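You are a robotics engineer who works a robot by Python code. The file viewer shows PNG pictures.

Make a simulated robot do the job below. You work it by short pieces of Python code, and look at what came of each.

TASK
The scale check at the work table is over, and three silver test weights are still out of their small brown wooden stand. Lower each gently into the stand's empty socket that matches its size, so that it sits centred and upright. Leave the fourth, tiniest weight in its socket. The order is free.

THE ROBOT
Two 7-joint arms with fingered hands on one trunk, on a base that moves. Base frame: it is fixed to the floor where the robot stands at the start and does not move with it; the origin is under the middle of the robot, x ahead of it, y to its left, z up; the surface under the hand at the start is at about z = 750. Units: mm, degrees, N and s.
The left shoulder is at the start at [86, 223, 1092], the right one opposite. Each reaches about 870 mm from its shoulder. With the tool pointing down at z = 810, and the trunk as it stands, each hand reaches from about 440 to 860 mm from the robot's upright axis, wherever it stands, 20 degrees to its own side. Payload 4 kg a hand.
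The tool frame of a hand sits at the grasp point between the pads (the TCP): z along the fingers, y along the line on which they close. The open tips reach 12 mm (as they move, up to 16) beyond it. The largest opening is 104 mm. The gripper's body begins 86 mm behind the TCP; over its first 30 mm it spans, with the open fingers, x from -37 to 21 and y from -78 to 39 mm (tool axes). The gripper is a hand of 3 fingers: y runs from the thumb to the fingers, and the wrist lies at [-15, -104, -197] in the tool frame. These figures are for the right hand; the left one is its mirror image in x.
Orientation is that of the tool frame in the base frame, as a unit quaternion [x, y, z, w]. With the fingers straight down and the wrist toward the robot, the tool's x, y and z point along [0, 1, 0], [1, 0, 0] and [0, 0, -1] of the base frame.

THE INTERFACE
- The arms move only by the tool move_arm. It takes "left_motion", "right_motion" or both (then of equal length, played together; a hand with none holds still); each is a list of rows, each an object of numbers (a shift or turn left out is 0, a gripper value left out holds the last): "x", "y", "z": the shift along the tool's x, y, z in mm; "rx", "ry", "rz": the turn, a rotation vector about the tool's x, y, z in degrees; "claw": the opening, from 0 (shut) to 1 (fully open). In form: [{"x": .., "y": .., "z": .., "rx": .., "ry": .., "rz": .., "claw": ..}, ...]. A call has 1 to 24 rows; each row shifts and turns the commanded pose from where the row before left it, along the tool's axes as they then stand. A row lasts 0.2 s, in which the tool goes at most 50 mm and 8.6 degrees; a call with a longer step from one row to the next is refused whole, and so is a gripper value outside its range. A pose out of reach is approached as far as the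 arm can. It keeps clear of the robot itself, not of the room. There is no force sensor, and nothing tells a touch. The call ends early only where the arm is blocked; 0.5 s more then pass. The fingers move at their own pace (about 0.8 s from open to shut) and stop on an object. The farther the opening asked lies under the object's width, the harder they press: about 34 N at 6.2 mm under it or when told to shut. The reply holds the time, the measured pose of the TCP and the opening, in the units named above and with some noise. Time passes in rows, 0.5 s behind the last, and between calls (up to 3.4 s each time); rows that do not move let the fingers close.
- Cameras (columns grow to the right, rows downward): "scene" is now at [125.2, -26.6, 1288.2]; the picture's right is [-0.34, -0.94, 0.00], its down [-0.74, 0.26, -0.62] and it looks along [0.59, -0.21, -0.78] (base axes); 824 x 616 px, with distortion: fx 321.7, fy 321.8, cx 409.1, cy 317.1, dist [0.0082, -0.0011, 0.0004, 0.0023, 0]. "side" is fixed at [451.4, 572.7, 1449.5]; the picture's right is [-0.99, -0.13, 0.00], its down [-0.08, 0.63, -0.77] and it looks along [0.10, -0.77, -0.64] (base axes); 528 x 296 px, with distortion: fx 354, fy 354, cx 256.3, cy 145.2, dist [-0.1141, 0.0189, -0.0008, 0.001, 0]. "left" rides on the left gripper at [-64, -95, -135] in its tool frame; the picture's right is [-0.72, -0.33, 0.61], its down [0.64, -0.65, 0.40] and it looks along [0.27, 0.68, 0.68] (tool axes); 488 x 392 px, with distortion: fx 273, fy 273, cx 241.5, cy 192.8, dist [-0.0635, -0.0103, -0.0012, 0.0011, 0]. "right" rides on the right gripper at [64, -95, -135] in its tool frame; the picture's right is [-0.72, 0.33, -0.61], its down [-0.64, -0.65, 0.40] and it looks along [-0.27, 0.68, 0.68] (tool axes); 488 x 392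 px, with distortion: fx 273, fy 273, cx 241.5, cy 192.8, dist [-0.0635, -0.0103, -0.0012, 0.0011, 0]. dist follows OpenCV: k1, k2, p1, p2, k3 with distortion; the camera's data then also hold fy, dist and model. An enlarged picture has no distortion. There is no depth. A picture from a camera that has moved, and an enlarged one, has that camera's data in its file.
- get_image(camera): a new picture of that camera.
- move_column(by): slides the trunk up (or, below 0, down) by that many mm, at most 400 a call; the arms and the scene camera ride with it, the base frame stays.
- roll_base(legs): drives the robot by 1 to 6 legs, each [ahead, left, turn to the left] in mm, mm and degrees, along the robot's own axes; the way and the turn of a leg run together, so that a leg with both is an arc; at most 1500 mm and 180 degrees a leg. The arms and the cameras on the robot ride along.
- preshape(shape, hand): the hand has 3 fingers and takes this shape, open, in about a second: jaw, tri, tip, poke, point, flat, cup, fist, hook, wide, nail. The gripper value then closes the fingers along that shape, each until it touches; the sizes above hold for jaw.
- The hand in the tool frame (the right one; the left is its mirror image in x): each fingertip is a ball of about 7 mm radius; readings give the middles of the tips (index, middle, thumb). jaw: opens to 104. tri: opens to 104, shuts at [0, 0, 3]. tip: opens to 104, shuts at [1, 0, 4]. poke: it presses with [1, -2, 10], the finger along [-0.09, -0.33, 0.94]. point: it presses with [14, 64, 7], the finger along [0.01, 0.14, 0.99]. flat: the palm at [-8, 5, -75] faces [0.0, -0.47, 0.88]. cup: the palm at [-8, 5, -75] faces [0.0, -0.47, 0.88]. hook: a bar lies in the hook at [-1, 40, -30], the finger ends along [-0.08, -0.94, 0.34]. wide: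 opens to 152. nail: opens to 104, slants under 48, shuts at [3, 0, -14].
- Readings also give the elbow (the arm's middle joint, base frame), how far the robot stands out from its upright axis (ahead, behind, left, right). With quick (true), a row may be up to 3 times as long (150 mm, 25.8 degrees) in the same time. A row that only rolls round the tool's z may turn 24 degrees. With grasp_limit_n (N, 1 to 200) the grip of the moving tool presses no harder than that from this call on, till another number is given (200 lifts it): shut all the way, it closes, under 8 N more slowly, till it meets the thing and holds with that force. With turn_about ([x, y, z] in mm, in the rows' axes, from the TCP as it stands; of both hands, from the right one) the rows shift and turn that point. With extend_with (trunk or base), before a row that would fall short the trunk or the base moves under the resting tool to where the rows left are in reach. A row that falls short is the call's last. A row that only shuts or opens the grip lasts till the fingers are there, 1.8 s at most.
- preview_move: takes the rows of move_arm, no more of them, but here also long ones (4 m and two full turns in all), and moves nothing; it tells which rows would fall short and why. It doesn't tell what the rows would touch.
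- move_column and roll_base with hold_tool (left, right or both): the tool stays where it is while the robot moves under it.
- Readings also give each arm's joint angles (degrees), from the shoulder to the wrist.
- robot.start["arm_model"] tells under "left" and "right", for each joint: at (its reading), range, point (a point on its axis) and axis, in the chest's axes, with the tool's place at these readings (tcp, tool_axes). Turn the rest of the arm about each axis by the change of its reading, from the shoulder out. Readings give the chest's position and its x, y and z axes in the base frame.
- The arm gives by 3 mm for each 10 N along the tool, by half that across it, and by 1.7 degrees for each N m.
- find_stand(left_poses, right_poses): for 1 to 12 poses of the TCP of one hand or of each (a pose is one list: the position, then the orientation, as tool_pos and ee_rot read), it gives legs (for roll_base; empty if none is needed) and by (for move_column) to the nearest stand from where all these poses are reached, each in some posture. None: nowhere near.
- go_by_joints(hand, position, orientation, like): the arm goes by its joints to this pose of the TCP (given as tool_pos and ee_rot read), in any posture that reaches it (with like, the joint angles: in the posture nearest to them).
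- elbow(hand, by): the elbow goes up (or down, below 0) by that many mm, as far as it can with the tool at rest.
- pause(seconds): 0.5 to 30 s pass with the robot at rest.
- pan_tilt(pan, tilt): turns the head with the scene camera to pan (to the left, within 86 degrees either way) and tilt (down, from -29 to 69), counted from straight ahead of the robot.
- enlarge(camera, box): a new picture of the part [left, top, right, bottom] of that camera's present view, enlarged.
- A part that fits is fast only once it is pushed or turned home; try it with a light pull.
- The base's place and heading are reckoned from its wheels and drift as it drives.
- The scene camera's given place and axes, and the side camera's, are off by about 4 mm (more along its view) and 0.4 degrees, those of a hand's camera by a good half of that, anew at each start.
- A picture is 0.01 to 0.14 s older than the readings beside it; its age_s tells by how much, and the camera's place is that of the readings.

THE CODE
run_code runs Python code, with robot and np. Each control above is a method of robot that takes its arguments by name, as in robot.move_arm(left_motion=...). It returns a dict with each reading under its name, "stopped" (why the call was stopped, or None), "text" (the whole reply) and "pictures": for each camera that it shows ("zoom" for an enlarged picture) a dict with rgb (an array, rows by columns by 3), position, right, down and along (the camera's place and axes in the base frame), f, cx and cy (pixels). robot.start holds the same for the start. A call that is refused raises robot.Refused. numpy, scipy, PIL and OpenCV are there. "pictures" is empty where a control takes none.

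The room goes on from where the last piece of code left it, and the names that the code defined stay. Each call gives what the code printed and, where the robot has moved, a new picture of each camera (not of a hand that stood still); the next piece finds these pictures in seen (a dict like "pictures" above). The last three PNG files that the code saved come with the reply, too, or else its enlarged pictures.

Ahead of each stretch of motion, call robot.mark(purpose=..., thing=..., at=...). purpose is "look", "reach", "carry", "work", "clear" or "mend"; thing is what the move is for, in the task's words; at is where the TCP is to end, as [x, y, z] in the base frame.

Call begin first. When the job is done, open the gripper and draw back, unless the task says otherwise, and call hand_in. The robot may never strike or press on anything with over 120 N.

Request:
begin()

```text
The code runs in /workdir/runs/start0.
clock: 0.0
left_tool_pos: [561.9, 196.3, 1004.4]
left_ee_rot: [0.707, 0.707, 0.0, -0.001]
left_opening: 103.7
left_shape: jaw
left_fingertips: [[-5.9, 58.4, 2.6], [10.8, 58.5, 3.2], [-0.3, -58.7, 2.2]]
left_joint angles: [49.5, 40.0, -10.5, 117.0, 42.6, -115.3, 39.6]
left_elbow: [333.0, 390.4, 964.6]
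right_tool_pos: [526.7, -327.0, 977.7]
right_ee_rot: [0.707, 0.707, 0.0, -0.001]
right_opening: 103.8
right_shape: jaw
right_fingertips: [[5.7, 57.9, 3.0], [-10.9, 58.9, 3.3], [-0.2, -59.2, 2.1]]
right_joint angles: [30.1, 54.4, 6.0, 120.5, 54.0, -105.5, 29.1]
right_elbow: [234.6, -472.1, 950.6]
trunk travel left (down, up): [-500.0, 440.0]
robot x, y, heading: [-1.2, 3.1, 0.2]
stands out: [638.0, 304.0, 463.0, 553.0]
chest position: [3.3, -0.2, 1084.0]
chest axes: [[1.0, 0.0, -0.0025], [0.0, 1.0, 0.0006], [0.0025, -0.0006, 1.0]]
head pan, tilt: [-19.7, 51.3]
at 0 s; pictures: scene, right, left, side
```

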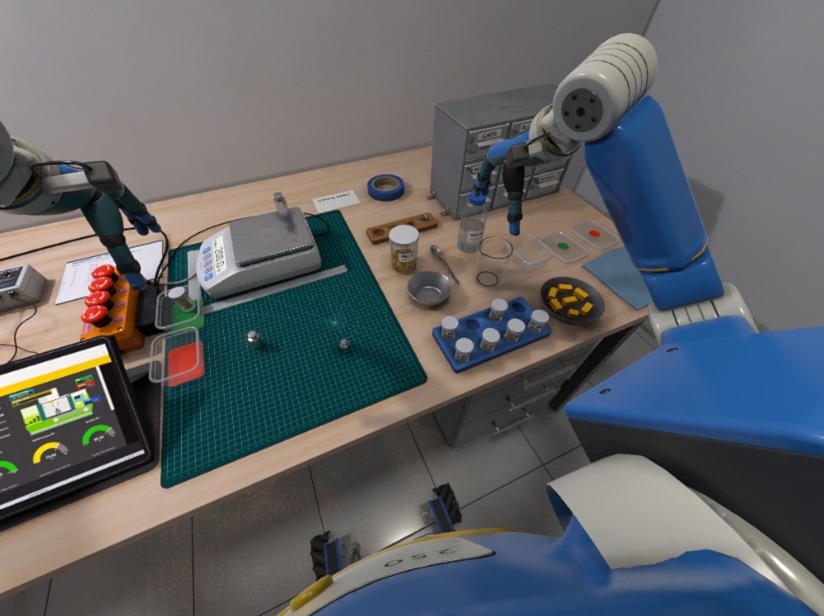

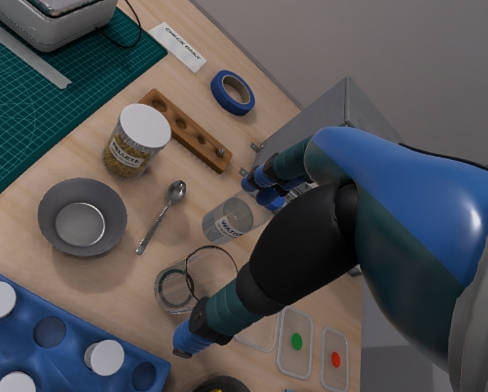

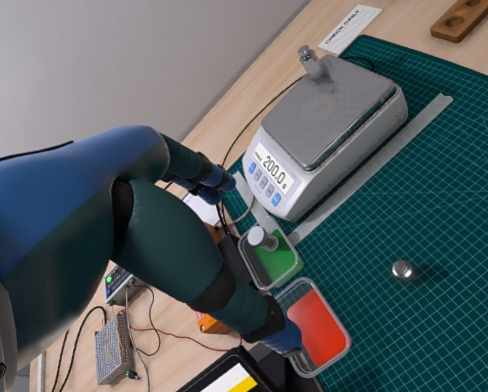

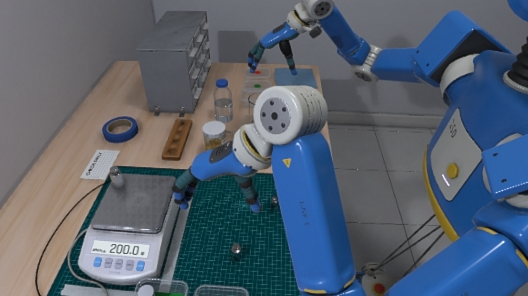

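```python
import numpy as np, cv2
from PIL import Image
print(robot.start.keys())
print(robot.start['arm_model'])
for k,v in robot.start['pictures'].items():
    print(k,{a:b for a,b in v.items() if a!='rgb'})
Z={}
def zoom(name,cam,box):
    r=robot.enlarge(camera=cam,box=box)
    p=r['pictures']['zoom']; Z[name]=p
    Image.fromarray(p['rgb']).save(name+'.png')
    print(name,p['rgb'].shape,{a:b for a,b in p.items() if a!='rgb'})
    return p
zoom('s_stand','scene',[350,180,470,270])
zoom('s_mat','scene',[230,290,370,395])
zoom('s_scale','scene',[230,170,340,252])
```

```text
dict_keys(['stopped', 'text', 'clock', 'left_tool_pos', 'left_ee_rot', 'left_opening', 'left_shape', 'left_fingertips', 'left_joint angles', 'left_elbow', 'right_tool_pos', 'right_ee_rot', 'right_opening', 'right_shape', 'right_fingertips', 'right_joint angles', 'right_elbow', 'trunk travel left (down, up)', 'robot x, y, heading', 'stands out', 'chest position', 'chest axes', 'head pan, tilt', 'pictures', 'arm_model'])
{'left': {'at': [49.49, 40.01, -10.48, 117.04, 42.55, -115.3, 39.59], 'range': [[-66.0, 170.0], [-23.0, 147.0], [-147.0, 147.0], [2.0, 144.0], [-164.0, 164.0], [-115.0, 115.0], [-172.0, 172.0]], 'point': [[67.3, 155.6, 0.9], [83.0, 223.5, 7.9], [150.4, 276.0, -35.9], [328.3, 387.6, -119.3], [386.8, 338.2, -45.0], [451.3, 212.9, 120.8], [484.6, 212.9, 77.0]], 'axis': [[0.0007, -0.9555, -0.295], [0.6477, -0.2243, 0.7281], [-0.702, -0.5472, 0.4559], [0.1733, -0.7521, -0.6358], [-0.2962, 0.5759, -0.762], [-0.5075, -0.7708, -0.3852], [-0.605, 0.0004, 0.7962]], 'slides': [False, False, False, False, False, False, False], 'tcp': [556.5, 197.7, -76.0], 'tool_axes': [[0.0, 1.0, -0.0005], [1.0, 0.0, 0.004], [0.004, -0.0005, -1.0]]}, 'right': {'at': [30.08, 54.37, 6.02, 120.53, 53.95, -105.46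, 29.06], 'range': [[-66.0, 170.0], [-23.0, 147.0], [-147.0, 147.0], [2.0, 144.0], [-164.0, 164.0], [-115.0, 115.0], [-172.0, 172.0]], 'point': [[67.3, -154.4, 1.1], [77.6, -223.6, 3.8], [116.1, -298.6, -42.1], [230.6, -471.1, -132.6], [305.7, -441.9, -62.7], [416.6, -339.8, 94.3], [449.8, -339.9, 50.5]], 'axis': [[-0.0007, -0.9552, 0.2961], [-0.8641, -0.1484, -0.4809], [0.4005, -0.7814, -0.4786], [-0.3937, -0.6184, 0.6802], [0.5093, 0.4692, 0.7214], [0.3871, -0.8736, 0.295], [0.6051, -0.0007, -0.7962]], 'slides': [False, False, False, False, False, False, False], 'tcp': [521.8, -324.9, -102.5], 'tool_axes': [[-0.0003, 1.0, -0.0012], [1.0, 0.0003, 0.0041], [0.0041, -0.0012, -1.0]]}}
scene {'position': array([ 125.2,  -26.6, 1288.2]), 'right': array([-3.378e-01, -9.412e-01,  3.000e-04]), 'down': array([-0.7362,  0.264 , -0.6232]), 'along': array([ 0.5865, -0.2107, -0.7821]), 'f': 321.7, 'cx': 409.1, 'cy': 317.1, 'fy': 321.8, 'dist': array([ 0.0082, -0.0011,  0.0004,  0.0023,  0.    ]), 'model': 'radial', 'age_s': 0.031}
right {'position': array([ 432. , -261.3, 1113.6]), 'right': array([ 0.3265, -0.72  ,  0.6125]), 'down': array([-0.654 , -0.6399, -0.4036]), 'along': array([ 0.6823, -0.2688, -0.6798]), 'f': 273.0, 'cx': 241.5, 'cy': 192.8, 'fy': 273.0, 'dist': array([-0.0635, -0.0103, -0.0012,  0.0011,  0.    ]), 'model': 'radial', 'age_s': 0.023}
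left {'position': array([ 467.8,  132. , 1139.5]), 'right': array([-0.3267, -0.7191, -0.6134]), 'down': array([-0.653 ,  0.6409, -0.4035]), 'along': array([ 0.6833,  0.2687, -0.6789]), 'f': 273.0, 'cx': 241.5, 'cy': 192.8, 'fy': 273.0, 'dist': array([-0.0635, -0.0103, -0.0012,  0.0011,  0.    ]), 'model': 'radial', 'age_s': 0.051}
side {'position': array([ 451.4,  572.7, 1449.5]), 'right': array([-0.9911, -0.1334,  0.    ]), 'down': array([-0.0848,  0.6299, -0.7721]), 'along': array([ 0.103 , -0.7652, -0.6356]), 'f': 354.0, 'cx': 256.3, 'cy': 145.2, 'fy': 354.0, 'dist': array([-0.1141,  0.0189, -0.0008,  0.001 ,  0.    ]), 'model': 'radial', 'age_s': 0.019}
s_stand (613, 824, 3) {'position': array([ 125.2,  -26.6, 1288.2]), 'right': array([-3.378e-01, -9.412e-01,  3.000e-04]), 'down': array([-0.7362,  0.264 , -0.6232]), 'along': array([ 0.5865, -0.2107, -0.7821]), 'f': 2192.2, 'cx': 406.5, 'cy': 933.8, 'age_s': 0.031}
s_mat (613, 824, 3) {'position': array([ 125.2,  -26.6, 1288.2]), 'right': array([-3.378e-01, -9.412e-01,  3.000e-04]), 'down': array([-0.7362,  0.264 , -0.6232]), 'along': array([ 0.5865, -0.2107, -0.7821]), 'f': 1879.1, 'cx': 1050.1, 'cy': 158.2, 'age_s': 0.031}
s_scale (613, 824, 3) {'position': array([ 125.2,  -26.6, 1288.2]), 'right': array([-3.378e-01, -9.412e-01,  3.000e-04]), 'down': array([-0.7362,  0.264 , -0.6232]), 'along': array([ 0.5865, -0.2107, -0.7821]), 'f': 2406.0, 'cx': 1341.6, 'cy': 1099.7, 'age_s': 0.031}
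at 0 s; pictures: s_stand.png, s_mat.png, s_scale.png
```

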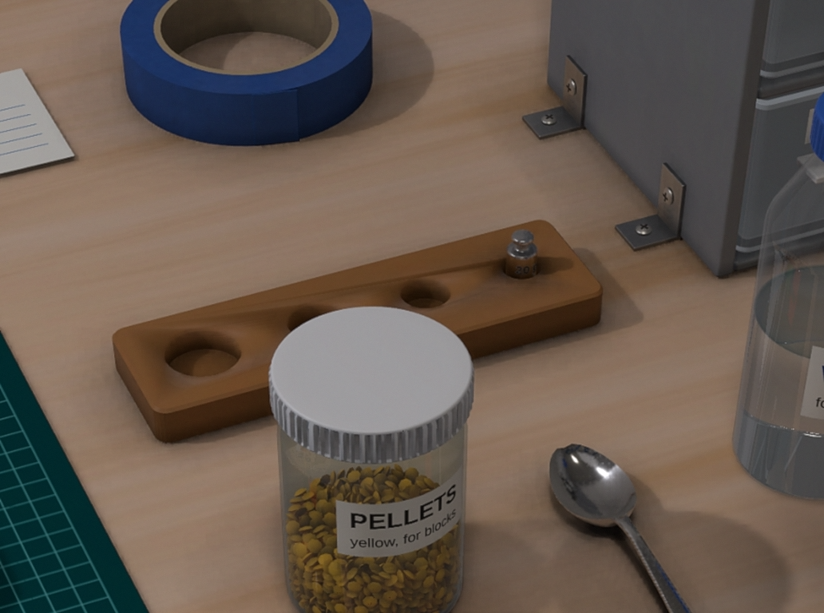

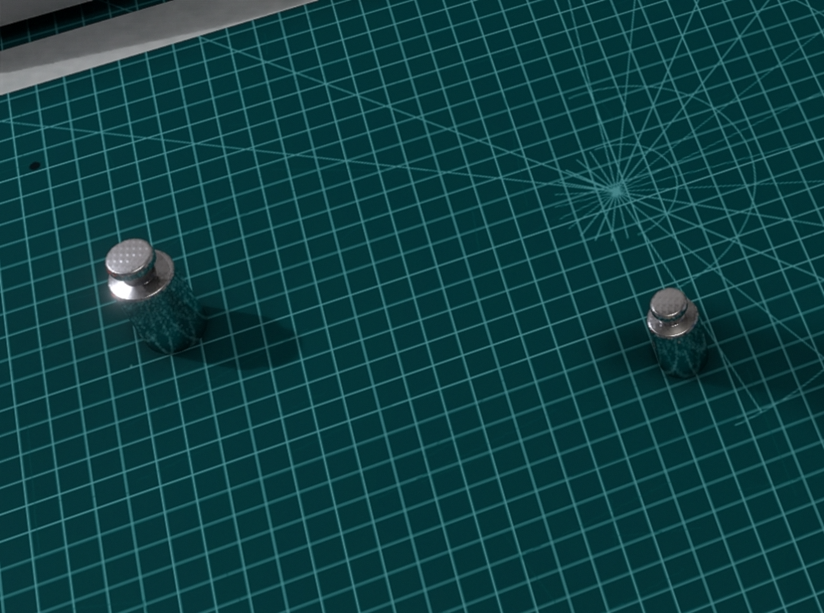

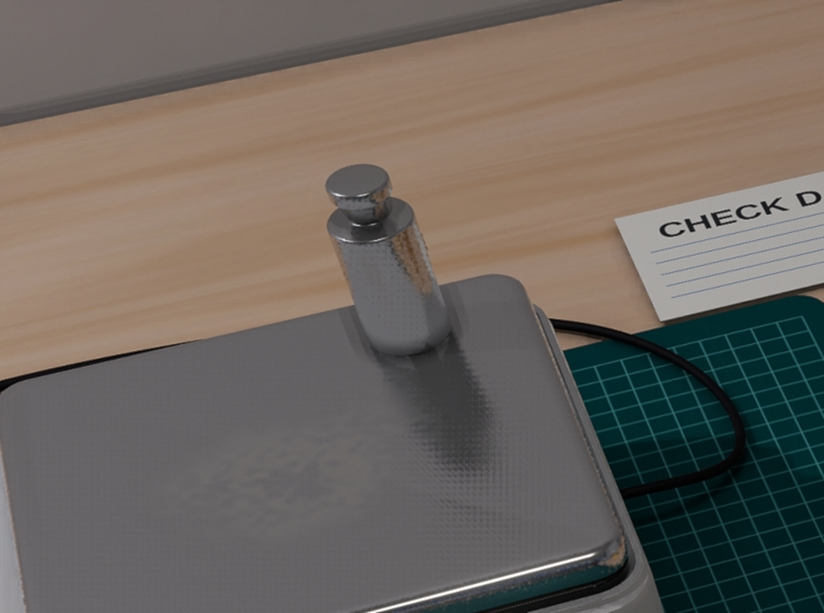

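```python
zoom('r_stand','right',[130,80,250,180])
zoom('d_stand','side',[140,105,230,170])
zoom('l_scale','left',[270,25,360,97])
```

```text
r_stand (392, 488, 3) {'position': array([ 432. , -261.3, 1113.6]), 'right': array([ 0.3265, -0.72  ,  0.6125]), 'down': array([-0.654 , -0.6399, -0.4036]), 'along': array([ 0.6823, -0.2688, -0.6798]), 'f': 1041.0, 'cx': 445.5, 'cy': 440.2, 'age_s': 0.023}
d_stand (296, 528, 3) {'position': array([ 451.4,  572.7, 1449.5]), 'right': array([-0.9911, -0.1334,  0.    ]), 'down': array([-0.0848,  0.6299, -0.7721]), 'along': array([ 0.103 , -0.7652, -0.6356]), 'f': 1592.1, 'cx': 588.6, 'cy': 183.1, 'age_s': 0.019}
l_scale (392, 488, 3) {'position': array([ 467.8,  132. , 1139.5]), 'right': array([-0.3267, -0.7191, -0.6134]), 'down': array([-0.653 ,  0.6409, -0.4035]), 'along': array([ 0.6833,  0.2687, -0.6789]), 'f': 1369.3, 'cx': -137.2, 'cy': 875.8, 'age_s': 0.051}
at 0 s; pictures: r_stand.png, d_stand.png, l_scale.png
```

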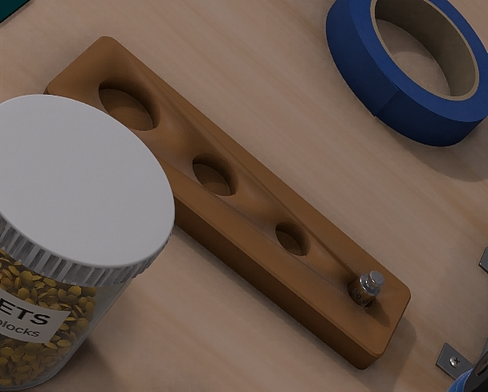

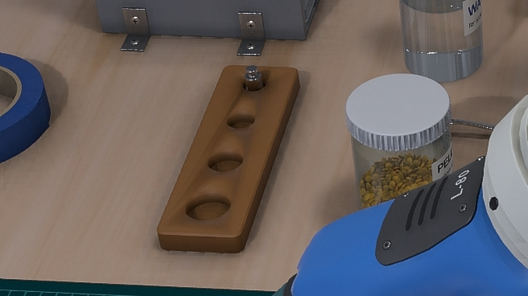

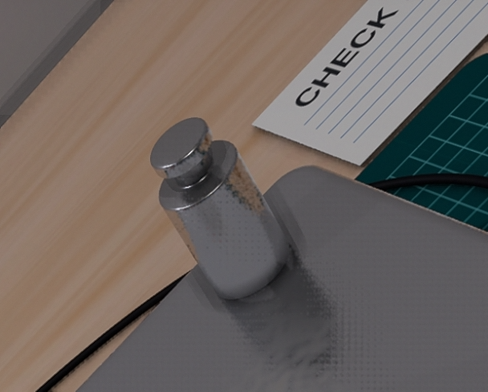

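```python
zoom('l_mid','left',[362,238,444,304])
zoom('d_mat','side',[205,185,305,270])
zoom('d_scale','side',[75,155,175,235])
```

```text
l_mid (392, 488, 3) {'position': array([ 467.8,  132. , 1139.5]), 'right': array([-0.3267, -0.7191, -0.6134]), 'down': array([-0.653 ,  0.6409, -0.4035]), 'along': array([ 0.6833,  0.2687, -0.6789]), 'f': 1443.1, 'cx': -646.3, 'cy': -238.1, 'age_s': 0.051}
d_mat (296, 528, 3) {'position': array([ 451.4,  572.7, 1449.5]), 'right': array([-0.9911, -0.1334,  0.    ]), 'down': array([-0.0848,  0.6299, -0.7721]), 'along': array([ 0.103 , -0.7652, -0.6356]), 'f': 1203.3, 'cx': 268.7, 'cy': -135.7, 'age_s': 0.019}
d_scale (296, 528, 3) {'position': array([ 451.4,  572.7, 1449.5]), 'right': array([-0.9911, -0.1334,  0.    ]), 'down': array([-0.0848,  0.6299, -0.7721]), 'along': array([ 0.103 , -0.7652, -0.6356]), 'f': 1253.4, 'cx': 743.1, 'cy': -35.2, 'age_s': 0.019}
at 0 s; pictures: l_mid.png, d_mat.png, d_scale.png
```

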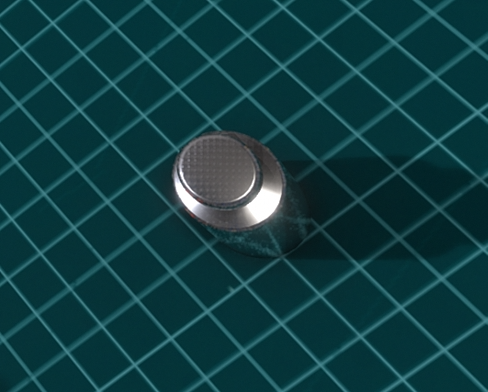

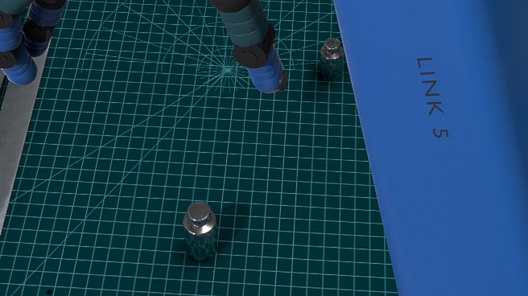

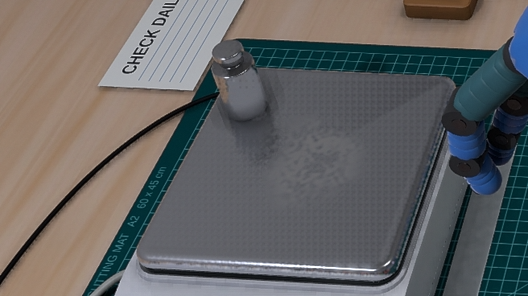

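```python
def ray(p,u,v):
    if isinstance(p,str): p=Z[p]
    if 'dist' in p:
        K=np.array([[p['f'],0,p['cx']],[0,p['fy'],p['cy']],[0,0,1]])
        x,y=cv2.undistortPoints(np.array([[[u,v]]],float),K,np.array(p['dist'])).ravel()
    else:
        x=(u-p['cx'])/p['f']; y=(v-p['cy'])/p['f']
    d=x*np.array(p['right'])+y*np.array(p['down'])+np.array(p['along'])
    return np.array(p['position'],float),d/np.linalg.norm(d)
def onz(p,u,v,z):
    o,d=ray(p,u,v); return o+d*(z-o[2])/d[2]
def tri(*obs):
    A=np.zeros((3,3));b=np.zeros(3);rs=[ray(*o) for o in obs]
    for o,d in rs:
        M=np.eye(3)-np.outer(d,d);A+=M;b+=M@o
    X=np.linalg.solve(A,b)
    return X.round(1),[round(float(np.linalg.norm(np.cross(X-o,d))),1) for o,d in rs]
def proj(p,X):
    if isinstance(p,str): p=Z[p]
    d=np.atleast_2d(X)-p['position']
    c=np.stack([d@p['right'],d@p['down'],d@p['along']],1)
    if 'dist' in p:
        K=np.array([[p['f'],0,p['cx']],[0,p['fy'],p['cy']],[0,0,1]])
        return cv2.projectPoints(c,np.zeros(3),np.zeros(3),K,np.array(p['dist']))[0].reshape(-1,2)
    return np.stack([c[:,0]/c[:,2]*p['f']+p['cx'],c[:,1]/c[:,2]*p['f']+p['cy']],1)
print('big top',tri(('s_scale',358,181),('l_scale',180,142),('d_scale',227,49)))
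print('big top',tri(('s_scale',358,181),('l_scale',180,142)))
print('mid top',tri(('s_mat',130,257),('l_mid',218,168),('d_mat',199,211)))
print('mid top',tri(('s_mat',130,257),('l_mid',218,168)))
print('small top',tri(('s_mat',668,301),('d_mat',332,43)))
print('sock1',tri(('s_stand',203,354),('r_stand',129,105),('d_stand',208,208)))
print('sock2',tri(('r_stand',213,177),('d_stand',226,162)))
print('sock3',tri(('s_stand',425,294),('r_stand',292,239),('d_stand',241,121)))
print('tiny top',tri(('s_stand',522,237),('r_stand',376,277),('d_stand',252,69)))
print('star',tri(('s_mat',617,190),('d_mat',228,71)))
print('jar top',tri(('s_stand',371,370),('d_stand',398,104)))
```

```text
big top (array([864. ,  29.2, 888.8]), [2.0, 2.9, 1.1])
big top (array([878.9,  28.4, 880.1]), [0.2, 0.2])
mid top (array([556.3, 134.9, 796.2]), [2.0, 2.9, 1.5])
mid top (array([560.1, 136.1, 790.3]), [1.6, 1.6])
small top (array([485.6, -25.8, 788.5]), [0.6, 0.6])
sock1 (array([ 807. , -188.2,  768.4]), [1.6, 1.9, 0.5])
sock2 (array([ 809.3, -235.7,  767.7]), [1.6, 1.6])
sock3 (array([ 813. , -281.2,  769.5]), [1.4, 2.0, 0.7])
tiny top (array([ 815.4, -322.2,  785.1]), [0.9, 1.5, 0.7])
star (array([562.7, -18.8, 754.5]), [1.3, 1.3])
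jar top (array([ 678.8, -213.3,  847.9]), [0.2, 0.2])
at 0 s; pictures: none, as the robot has not moved
```

```python
S0=robot.start['pictures']
sc=S0['scene']
for n,(u,v,z) in dict(edgeL=(0,592,750),edgeM=(300,462,750),edgeR=(640,318,750),drawer=(452,447,10),wheelL=(322,545,60),wheelR=(445,500,60),leg=(556,408,0),
    cabFL=(457,220,750),cabBL=(431,186,750),bottle=(469,243,750),beaker=(488,278,750),bowl=(428,297,750),tape=(386,190,750)).items():
    print(n,onz(sc,u,v,z).round())
print('cab top',tri((sc,468,128),(S0['side'],187,50)), tri((sc,435,104),(S0['side'],137,49)))
print('bottle top',tri((sc,479,194),(S0['side'],222,82)))
q=[0.7071,0.7071,0,0]
print(robot.find_stand(right_poses=[[868,29,865]+q,[807,-188,795]+q,[813,-281,780]+q,[558,135,780]+q,[486,-26,775]+q]))
for k in ['scene','side']:
    im=Image.fromarray(S0[k]['rgb']); im.resize((im.width*2,im.height*2),Image.LANCZOS).save(k+'2.png')
```

```text
edgeL [286. 469. 750.]
edgeM [313.  89. 750.]
edgeR [ 362. -631.  750.]
drawer [ 429. -310.   10.]
wheelL [285. 205.  60.]
wheelR [ 268. -205.   60.]
leg [ 430. -785.    0.]
cabFL [ 812. -416.  750.]
cabBL [1004. -415.  750.]
bottle [ 709. -403.  750.]
beaker [ 577. -387.  750.]
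bowl [ 569. -231.  750.]
tape [1030. -275.  750.]
cab top (array([ 797.5, -403.4,  994.3]), [0.8, 0.8]) (array([ 956.7, -392.2,  994.2]), [0.7, 0.7])
bottle top (array([ 691.8, -393.4,  897.3]), [2.7, 2.7])
{'stopped': None, 'text': 'legs: [[150.0, 75.0, 0.0], [0.0, 0.0, 15.0]]\nby: 100.0', 'legs': [[150.0, 75.0, 0.0], [0.0, 0.0, 15.0]], 'by': 100.0, 'pictures': {}}
at 0 s; pictures: scene, side, scene2.png, side2.png
```

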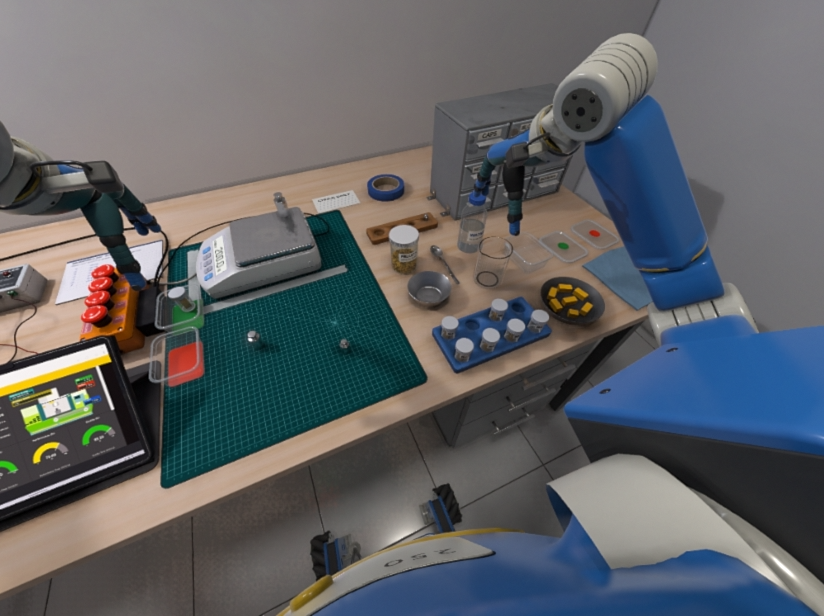

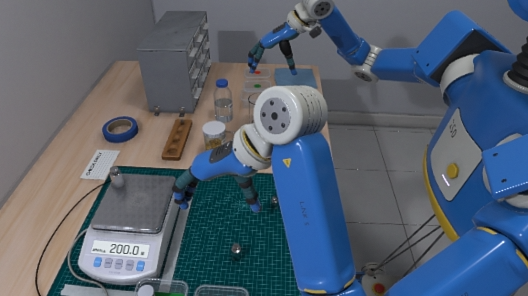

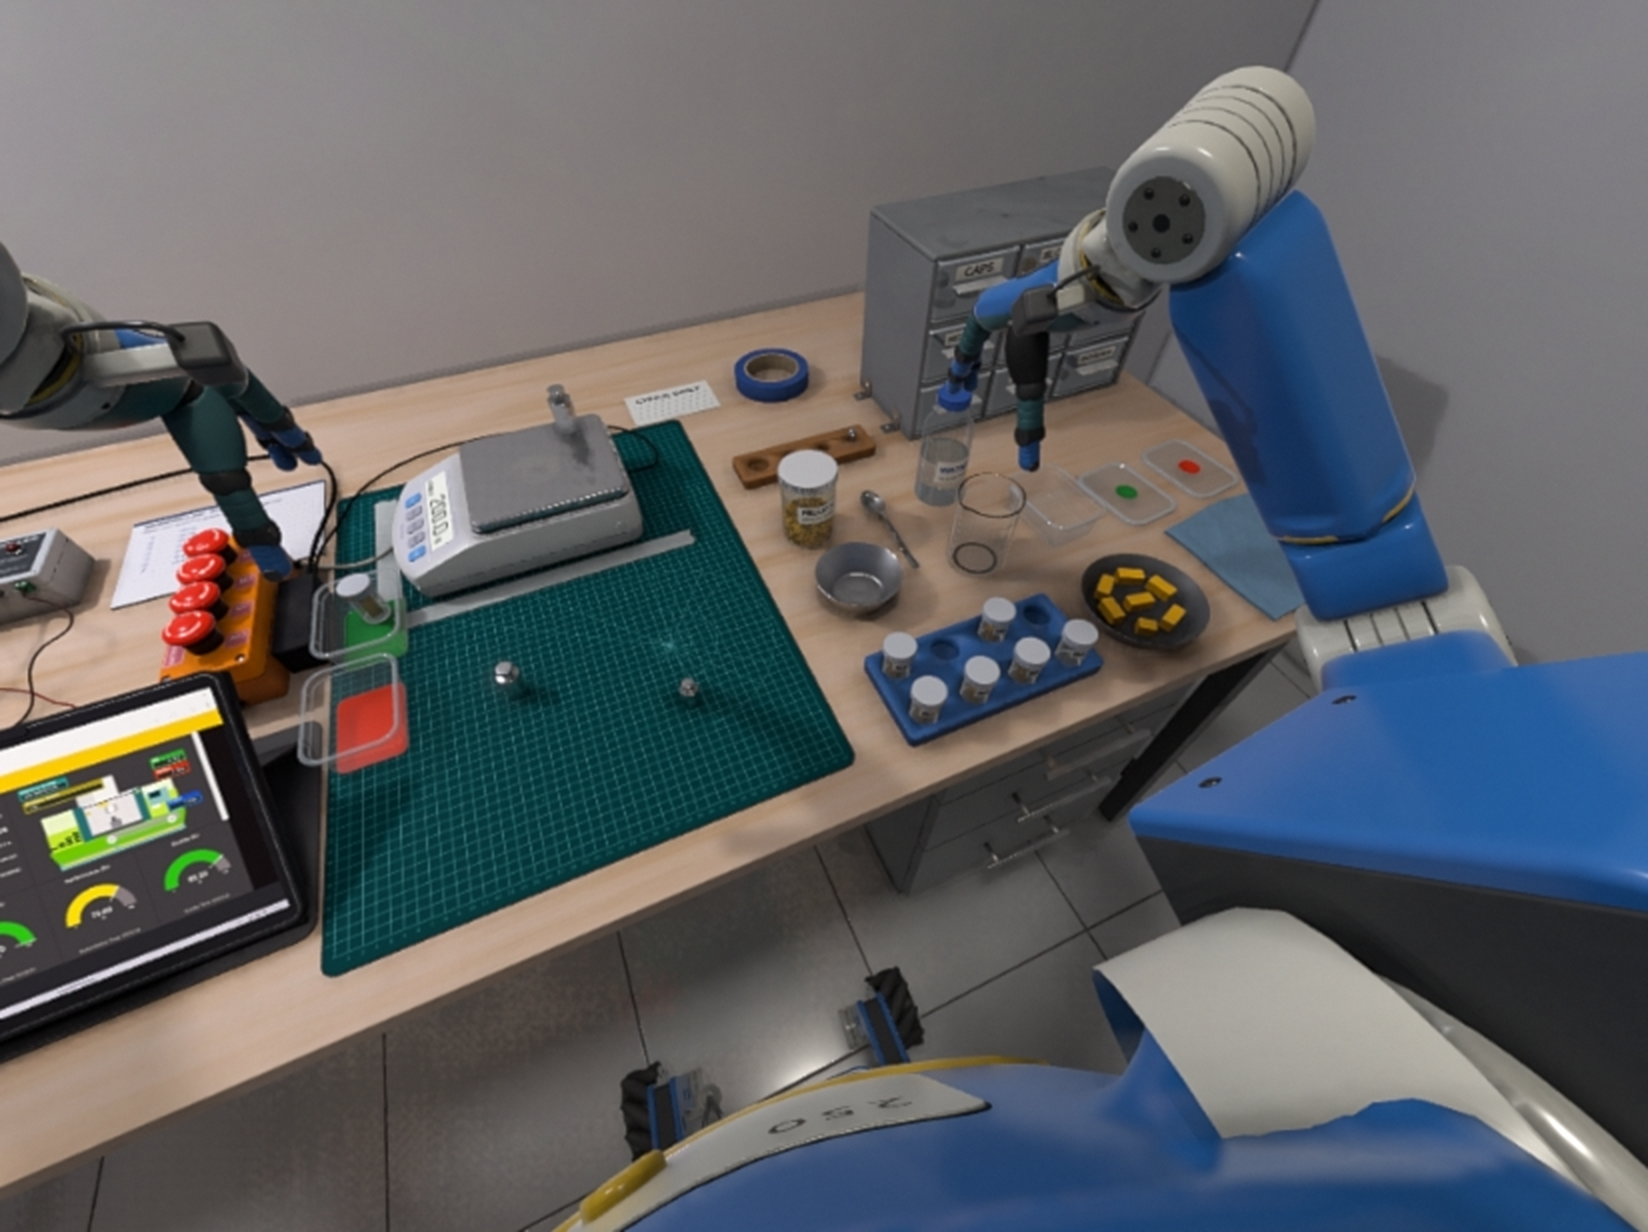

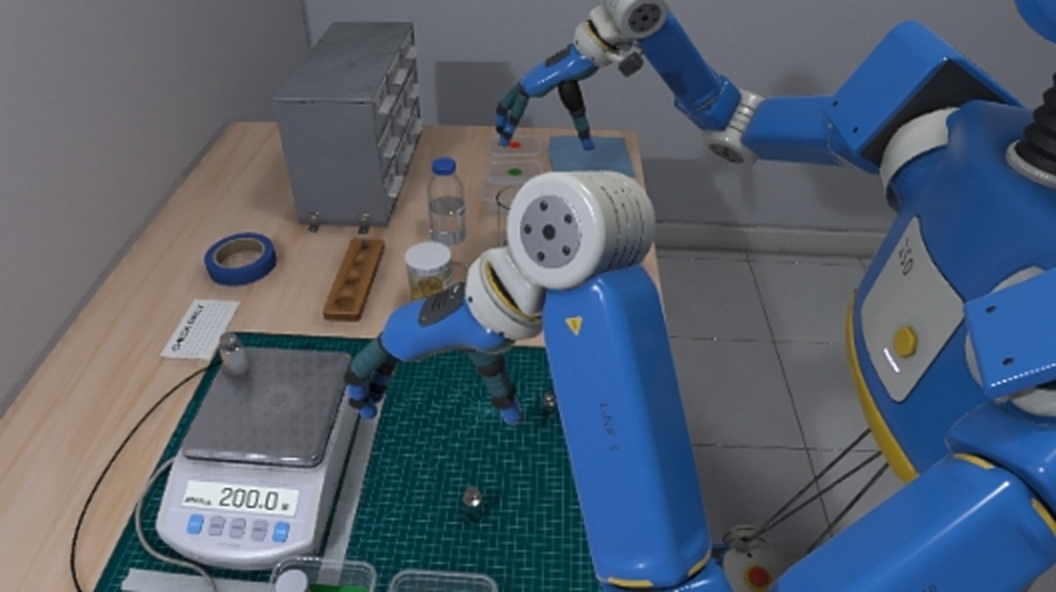

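```python
from scipy.spatial.transform import Rotation as Rot, Slerp
from scipy.optimize import least_squares
AM=robot.start['arm_model']
def fk(hand,q,chest=np.array([3.3,-0.2,1084.]),CA=np.eye(3)):
    m=AM[hand]; R=np.eye(3); t=np.zeros(3); pts=[]
    for i in range(7):
        a=np.array(m['axis'][i]);a=a/np.linalg.norm(a);p=np.array(m['point'][i])
        pts.append(R@p+t)
        Ri=Rot.from_rotvec(a*np.radians(q[i]-m['at'][i])).as_matrix()
        t=R@(p-Ri@p)+t; R=R@Ri
    P=R@np.array(m['tcp'])+t; T=R@np.array(m['tool_axes']).T
    return chest+CA@P, CA@T, np.array([chest+CA@x for x in pts])
R0=np.array([[0,1,0],[1,0,0],[0,0,-1.]]).T
def Rtool(yaw,tilt=0):
    # yaw about the vertical; tilt>0: fingers lean outward (along tool +y)
    return Rot.from_euler('z',yaw,degrees=True).as_matrix()@R0@Rot.from_euler('x',-tilt,degrees=True).as_matrix()
def ik(hand,P,R,q0,chest,CA=np.eye(3),w=0.02):
    rg=np.array(AM[hand]['range'])
    def f(q):
        p,r,_=fk(hand,q,chest,CA)
        return np.r_[p-P,np.degrees(Rot.from_matrix(r@R.T).as_rotvec())*3,w*(q-q0)]
    s=least_squares(f,np.clip(q0,rg[:,0]+1,rg[:,1]-1),bounds=(rg[:,0],rg[:,1]))
    return s.x,np.linalg.norm(s.fun[:6])
qR=np.array(robot.start['right_joint angles']);qL=np.array(robot.start['left_joint angles'])
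print(fk('right',qR))
def ev(b,col,poses,hand='right'):
    ch=np.array([3.3+b[0],b[1],1084+col]);CA=Rot.from_euler('z',b[2],degrees=True).as_matrix()
    print('stand',b,col,hand)
    for n,P,yaw in poses:
        q,e=ik(hand,np.array(P,float),Rtool(yaw),qR if hand=='right' else qL,ch,CA)
        pts=fk(hand,q,ch,CA)[2]
        print('  ',n,'yaw',yaw,'err %.1f'%e,q.round(),'elbow',pts[3].round(),'wrist',pts[5].round())
poses=[('small',[486,-26,775],35),('s3',[813,-281,780],0),('mid',[558,135,785],45),('s2',[809,-236,790],5),('big',[872,29,865],25),('bigup',[872,29,920],25),('s1',[807,-188,795],10)]
ev([130,20,0],0,poses);ev([150,60,0],0,poses);ev([150,60,0],60,poses)
```

```text
(array([ 524.98605849, -325.16018638,  981.46267008]), array([[ 1.68951032e-04,  1.00000424e+00,  2.89532494e-03],
       [ 1.00000026e+00, -1.71004963e-04, -9.91669807e-04],
       [-9.89946500e-04,  2.89585394e-03, -1.00000444e+00]]), array([[  70.6       , -154.6       , 1085.1       ],
       [  80.90625126, -223.79893447, 1087.80345211],
       [ 119.41397102, -298.82541864, 1041.95323737],
       [ 233.92966446, -471.37688956,  951.57129317],
       [ 309.05248043, -442.17526215, 1021.44609177],
       [ 420.01607158, -340.05205552, 1178.38605514],
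       [ 453.16329111, -340.15850352, 1134.54611324]]))
stand [130, 20, 0] 0 right
   small yaw 35 err 0.0 [ 14.  34. -43. 144.  20. -90.  31.] elbow [ 304. -364.  825.] wrist [409. -98. 972.]
   s3 yaw 0 err 0.0 [ 34.  38. -14.  84.  34. -73.  18.] elbow [ 407. -373.  898.] wrist [ 709. -296.  977.]
   mid yaw 45 err 0.0 [ 36.  12. -51. 115.  23. -88.  28.] elbow [ 417. -228.  842.] wrist [495.  50. 982.]
   s2 yaw 5 err 0.0 [ 36.  36. -17.  87.  34. -75.  18.] elbow [ 415. -362.  896.] wrist [ 706. -260.  987.]
   big yaw 25 err 0.0 [ 65.  11. -26.  57.  34. -73.  10.] elbow [ 518. -190.  979.] wrist [ 784.  -29. 1062.]
   bigup yaw 25 err 0.0 [ 70.  13. -24.  58.  36. -78.  10.] elbow [ 528. -189. 1007.] wrist [ 784.  -29. 1117.]
   s1 yaw 10 err 0.0 [ 38.  33. -19.  88.  34. -76.  17.] elbow [ 427. -345.  895.] wrist [ 707. -221.  992.]
stand [150, 60, 0] 0 right
   small yaw 35 err 15.1 [ -19.  -23.  -16.  144.   -4. -104.  -40.] elbow [166. -31. 798.] wrist [430. -94. 970.]
   s3 yaw 0 err 0.0 [ 30.  41. -11.  86.  37. -73.  15.] elbow [ 403. -355.  896.] wrist [ 709. -296.  977.]
   mid yaw 45 err 0.0 [ 32.  18. -50. 124.  24. -89.  28.] elbow [ 418. -224.  833.] wrist [495.  50. 982.]
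   s2 yaw 5 err 0.0 [ 31.  40. -13.  90.  37. -75.  15.] elbow [ 411. -346.  894.] wrist [ 706. -260.  987.]
   big yaw 25 err 0.0 [ 59.  17. -25.  69.  36. -77.  10.] elbow [ 527. -191.  957.] wrist [ 784.  -29. 1062.]
   bigup yaw 25 err 0.0 [ 64.  18. -24.  69.  38. -82.  11.] elbow [ 539. -189.  984.] wrist [ 784.  -29. 1117.]
   s1 yaw 10 err 0.0 [ 33.  37. -16.  92.  37. -76.  15.] elbow [ 422. -332.  892.] wrist [ 707. -221.  992.]
stand [150, 60, 0] 60 right
   small yaw 35 err 0.0 [ -1.  41. -40. 142.  16. -76.  24.] elbow [ 239. -358.  890.] wrist [409. -98. 972.]
   s3 yaw 0 err 0.0 [ 27.  39. -13.  81.  35. -65.  13.] elbow [ 393. -344.  938.] wrist [ 709. -296.  977.]
   mid yaw 45 err 0.0 [ 25.  18. -52. 118.  19. -81.  24.] elbow [ 384. -231.  873.] wrist [495.  50. 982.]
   s2 yaw 5 err 0.0 [ 28.  37. -15.  85.  35. -67.  13.] elbow [ 398. -336.  935.] wrist [ 706. -260.  987.]
   big yaw 25 err 0.0 [ 55.  15. -27.  66.  33. -70.   9.] elbow [ 514. -188.  991.] wrist [ 784.  -29. 1062.]
   bigup yaw 25 err 0.0 [ 59.  17. -26.  69.  35. -76.  10.] elbow [ 526. -191. 1014.] wrist [ 784.  -29. 1117.]
   s1 yaw 10 err 0.0 [ 30.  35. -18.  87.  34. -69.  13.] elbow [ 408. -323.  932.] wrist [ 707. -221.  992.]
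at 0 s; pictures: none, as the robot has not moved
```

```python
for i in range(4):
    r=robot.get_image(camera='right')
    p=r['pictures']['right']
    print(p['position'],p['right'],p['along'],[ (k,r[k]) for k in r if k in('right_tool_pos','right_ee_rot','clock')])
print(r['text'])
for i in range(2):
    r=robot.get_image(camera='scene')
    p=r['pictures']['scene']
    print(p['position'],p['right'],p['along'])
ev([120,15,0],80,poses)
zoom('s_small','scene',[325,328,365,358])
zoom('s_mid','scene',[234,324,278,357])
zoom('s_stand2','scene',[360,195,445,258])
```

```text
[ 432.  -261.3 1113.6] [ 0.3265 -0.72    0.6125] [ 0.6823 -0.2688 -0.6798] []
[ 432.  -261.3 1113.6] [ 0.3265 -0.72    0.6125] [ 0.6823 -0.2688 -0.6798] []
[ 432.  -261.3 1113.6] [ 0.3265 -0.72    0.6125] [ 0.6823 -0.2688 -0.6798] []
[ 432.  -261.3 1113.6] [ 0.3265 -0.72    0.6125] [ 0.6823 -0.2688 -0.6798] []
taken
[ 125.2  -26.6 1288.2] [-3.378e-01 -9.412e-01  3.000e-04] [ 0.5865 -0.2107 -0.7821]
[ 125.2  -26.6 1288.2] [-3.378e-01 -9.412e-01  3.000e-04] [ 0.5865 -0.2107 -0.7821]
stand [120, 15, 0] 80 right
   small yaw 35 err 0.0 [  7.  33. -46. 133.  13. -76.  26.] elbow [ 250. -365.  890.] wrist [409. -98. 972.]
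   s3 yaw 0 err 0.0 [ 33.  33. -17.  73.  30. -62.  16.] elbow [ 394. -356.  957.] wrist [ 709. -296.  977.]
   mid yaw 45 err 0.0 [ 29.  11. -53. 106.  17. -76.  24.] elbow [ 372. -234.  897.] wrist [495.  50. 982.]
   s2 yaw 5 err 0.0 [ 33.  31. -19.  77.  30. -64.  15.] elbow [ 398. -346.  955.] wrist [ 706. -260.  987.]
   big yaw 25 err 0.0 [ 62.   7. -26.  46.  31. -61.   6.] elbow [ 499. -176. 1041.] wrist [ 784.  -29. 1062.]
   bigup yaw 25 err 0.0 [ 65.   9. -26.  51.  33. -68.   8.] elbow [ 507. -182. 1059.] wrist [ 784.  -29. 1117.]
   s1 yaw 10 err 0.0 [ 35.  29. -22.  78.  30. -65.  15.] elbow [ 407. -331.  953.] wrist [ 707. -221.  992.]
s_small (613, 824, 3) {'position': array([ 125.2,  -26.6, 1288.2]), 'right': array([-3.378e-01, -9.412e-01,  3.000e-04]), 'down': array([-0.7362,  0.264 , -0.6232]), 'along': array([ 0.5865, -0.2107, -0.7821]), 'f': 4987.3, 'cx': 1407.1, 'cy': -94.6, 'age_s': 0.031}
s_mid (613, 824, 3) {'position': array([ 125.2,  -26.6, 1288.2]), 'right': array([-3.378e-01, -9.412e-01,  3.000e-04]), 'down': array([-0.7362,  0.264 , -0.6232]), 'along': array([ 0.5865, -0.2107, -0.7821]), 'f': 4987.3, 'cx': 2788.7, 'cy': -55.7, 'age_s': 0.031}
s_stand2 (613, 824, 3) {'position': array([ 125.2,  -26.6, 1288.2]), 'right': array([-3.378e-01, -9.412e-01,  3.000e-04]), 'down': array([-0.7362,  0.264 , -0.6232]), 'along': array([ 0.5865, -0.2107, -0.7821]), 'f': 3117.1, 'cx': 476.6, 'cy': 1184.0, 'age_s': 0.031}
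at 0 s; pictures: s_small.png, s_mid.png, s_stand2.png
```

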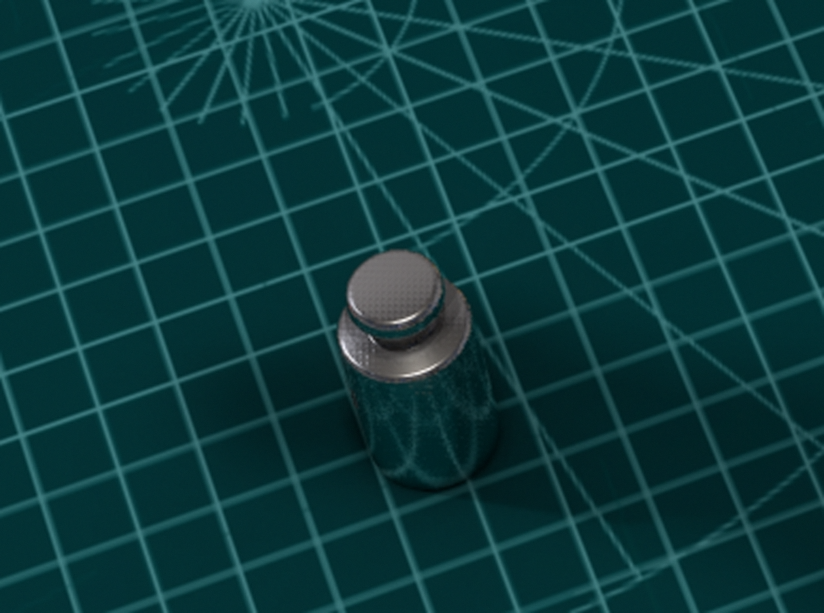

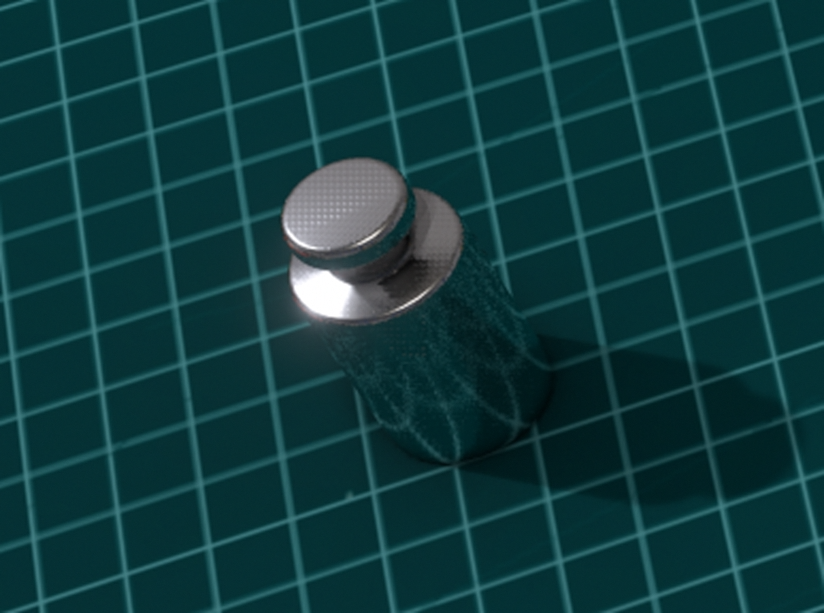

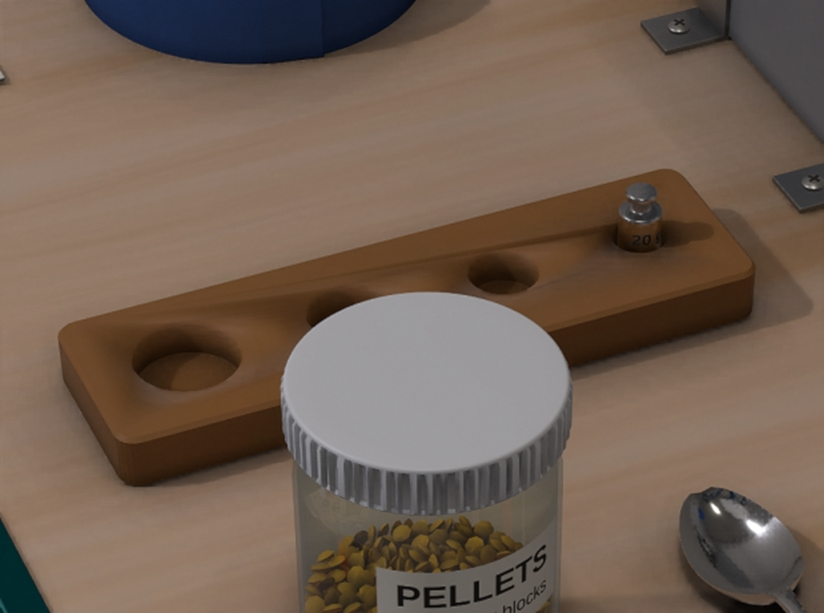

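```python
def rect(p,z,x0,x1,y0,y1,s):
    if isinstance(p,str): p=Z[p]
    xs=np.arange(x1,x0,-1/s); ys=np.arange(y1,y0,-1/s)
    Y,X=np.meshgrid(ys,xs)
    P=np.stack([X.ravel(),Y.ravel(),np.full(X.size,z)],1)
    d=P-p['position']; c=np.stack([d@p['right'],d@p['down'],d@p['along']],1)
    x=c[:,0]/c[:,2];y=c[:,1]/c[:,2]; bad=(c[:,2]<=0)|(x*x+y*y>3.2)
    if 'dist' in p:
        k1,k2,p1,p2,_=p['dist'];r2=x*x+y*y;g=1+k1*r2+k2*r2*r2
        x,y=x*g+2*p1*x*y+p2*(r2+2*x*x),y*g+p1*(r2+2*y*y)+2*p2*x*y
    u=x*p['f']+p['cx'];v=y*p.get('fy',p['f'])+p['cy'];u[bad]=-10
    return cv2.remap(p['rgb'],u.reshape(X.shape).astype('f4'),v.reshape(X.shape).astype('f4'),cv2.INTER_CUBIC)
def zq(name,cam,box):
    p=robot.enlarge(camera=cam,box=box)['pictures']['zoom'];Z[name]=p;return p
zq('s_all','scene',[150,170,490,425]);zq('r_all','right',[0,0,260,210]);zq('l_all','left',[250,0,488,330]);zq('d_all','side',[50,100,300,296])
ims=[rect(k,752,430,1080,-350,300,1.2) for k in['s_all','r_all','l_all','d_all']]
Image.fromarray(np.vstack([np.hstack(ims[:2]),np.hstack(ims[2:])])).save('rect.png')
```

```text
at 0 s; pictures: rect.png
```

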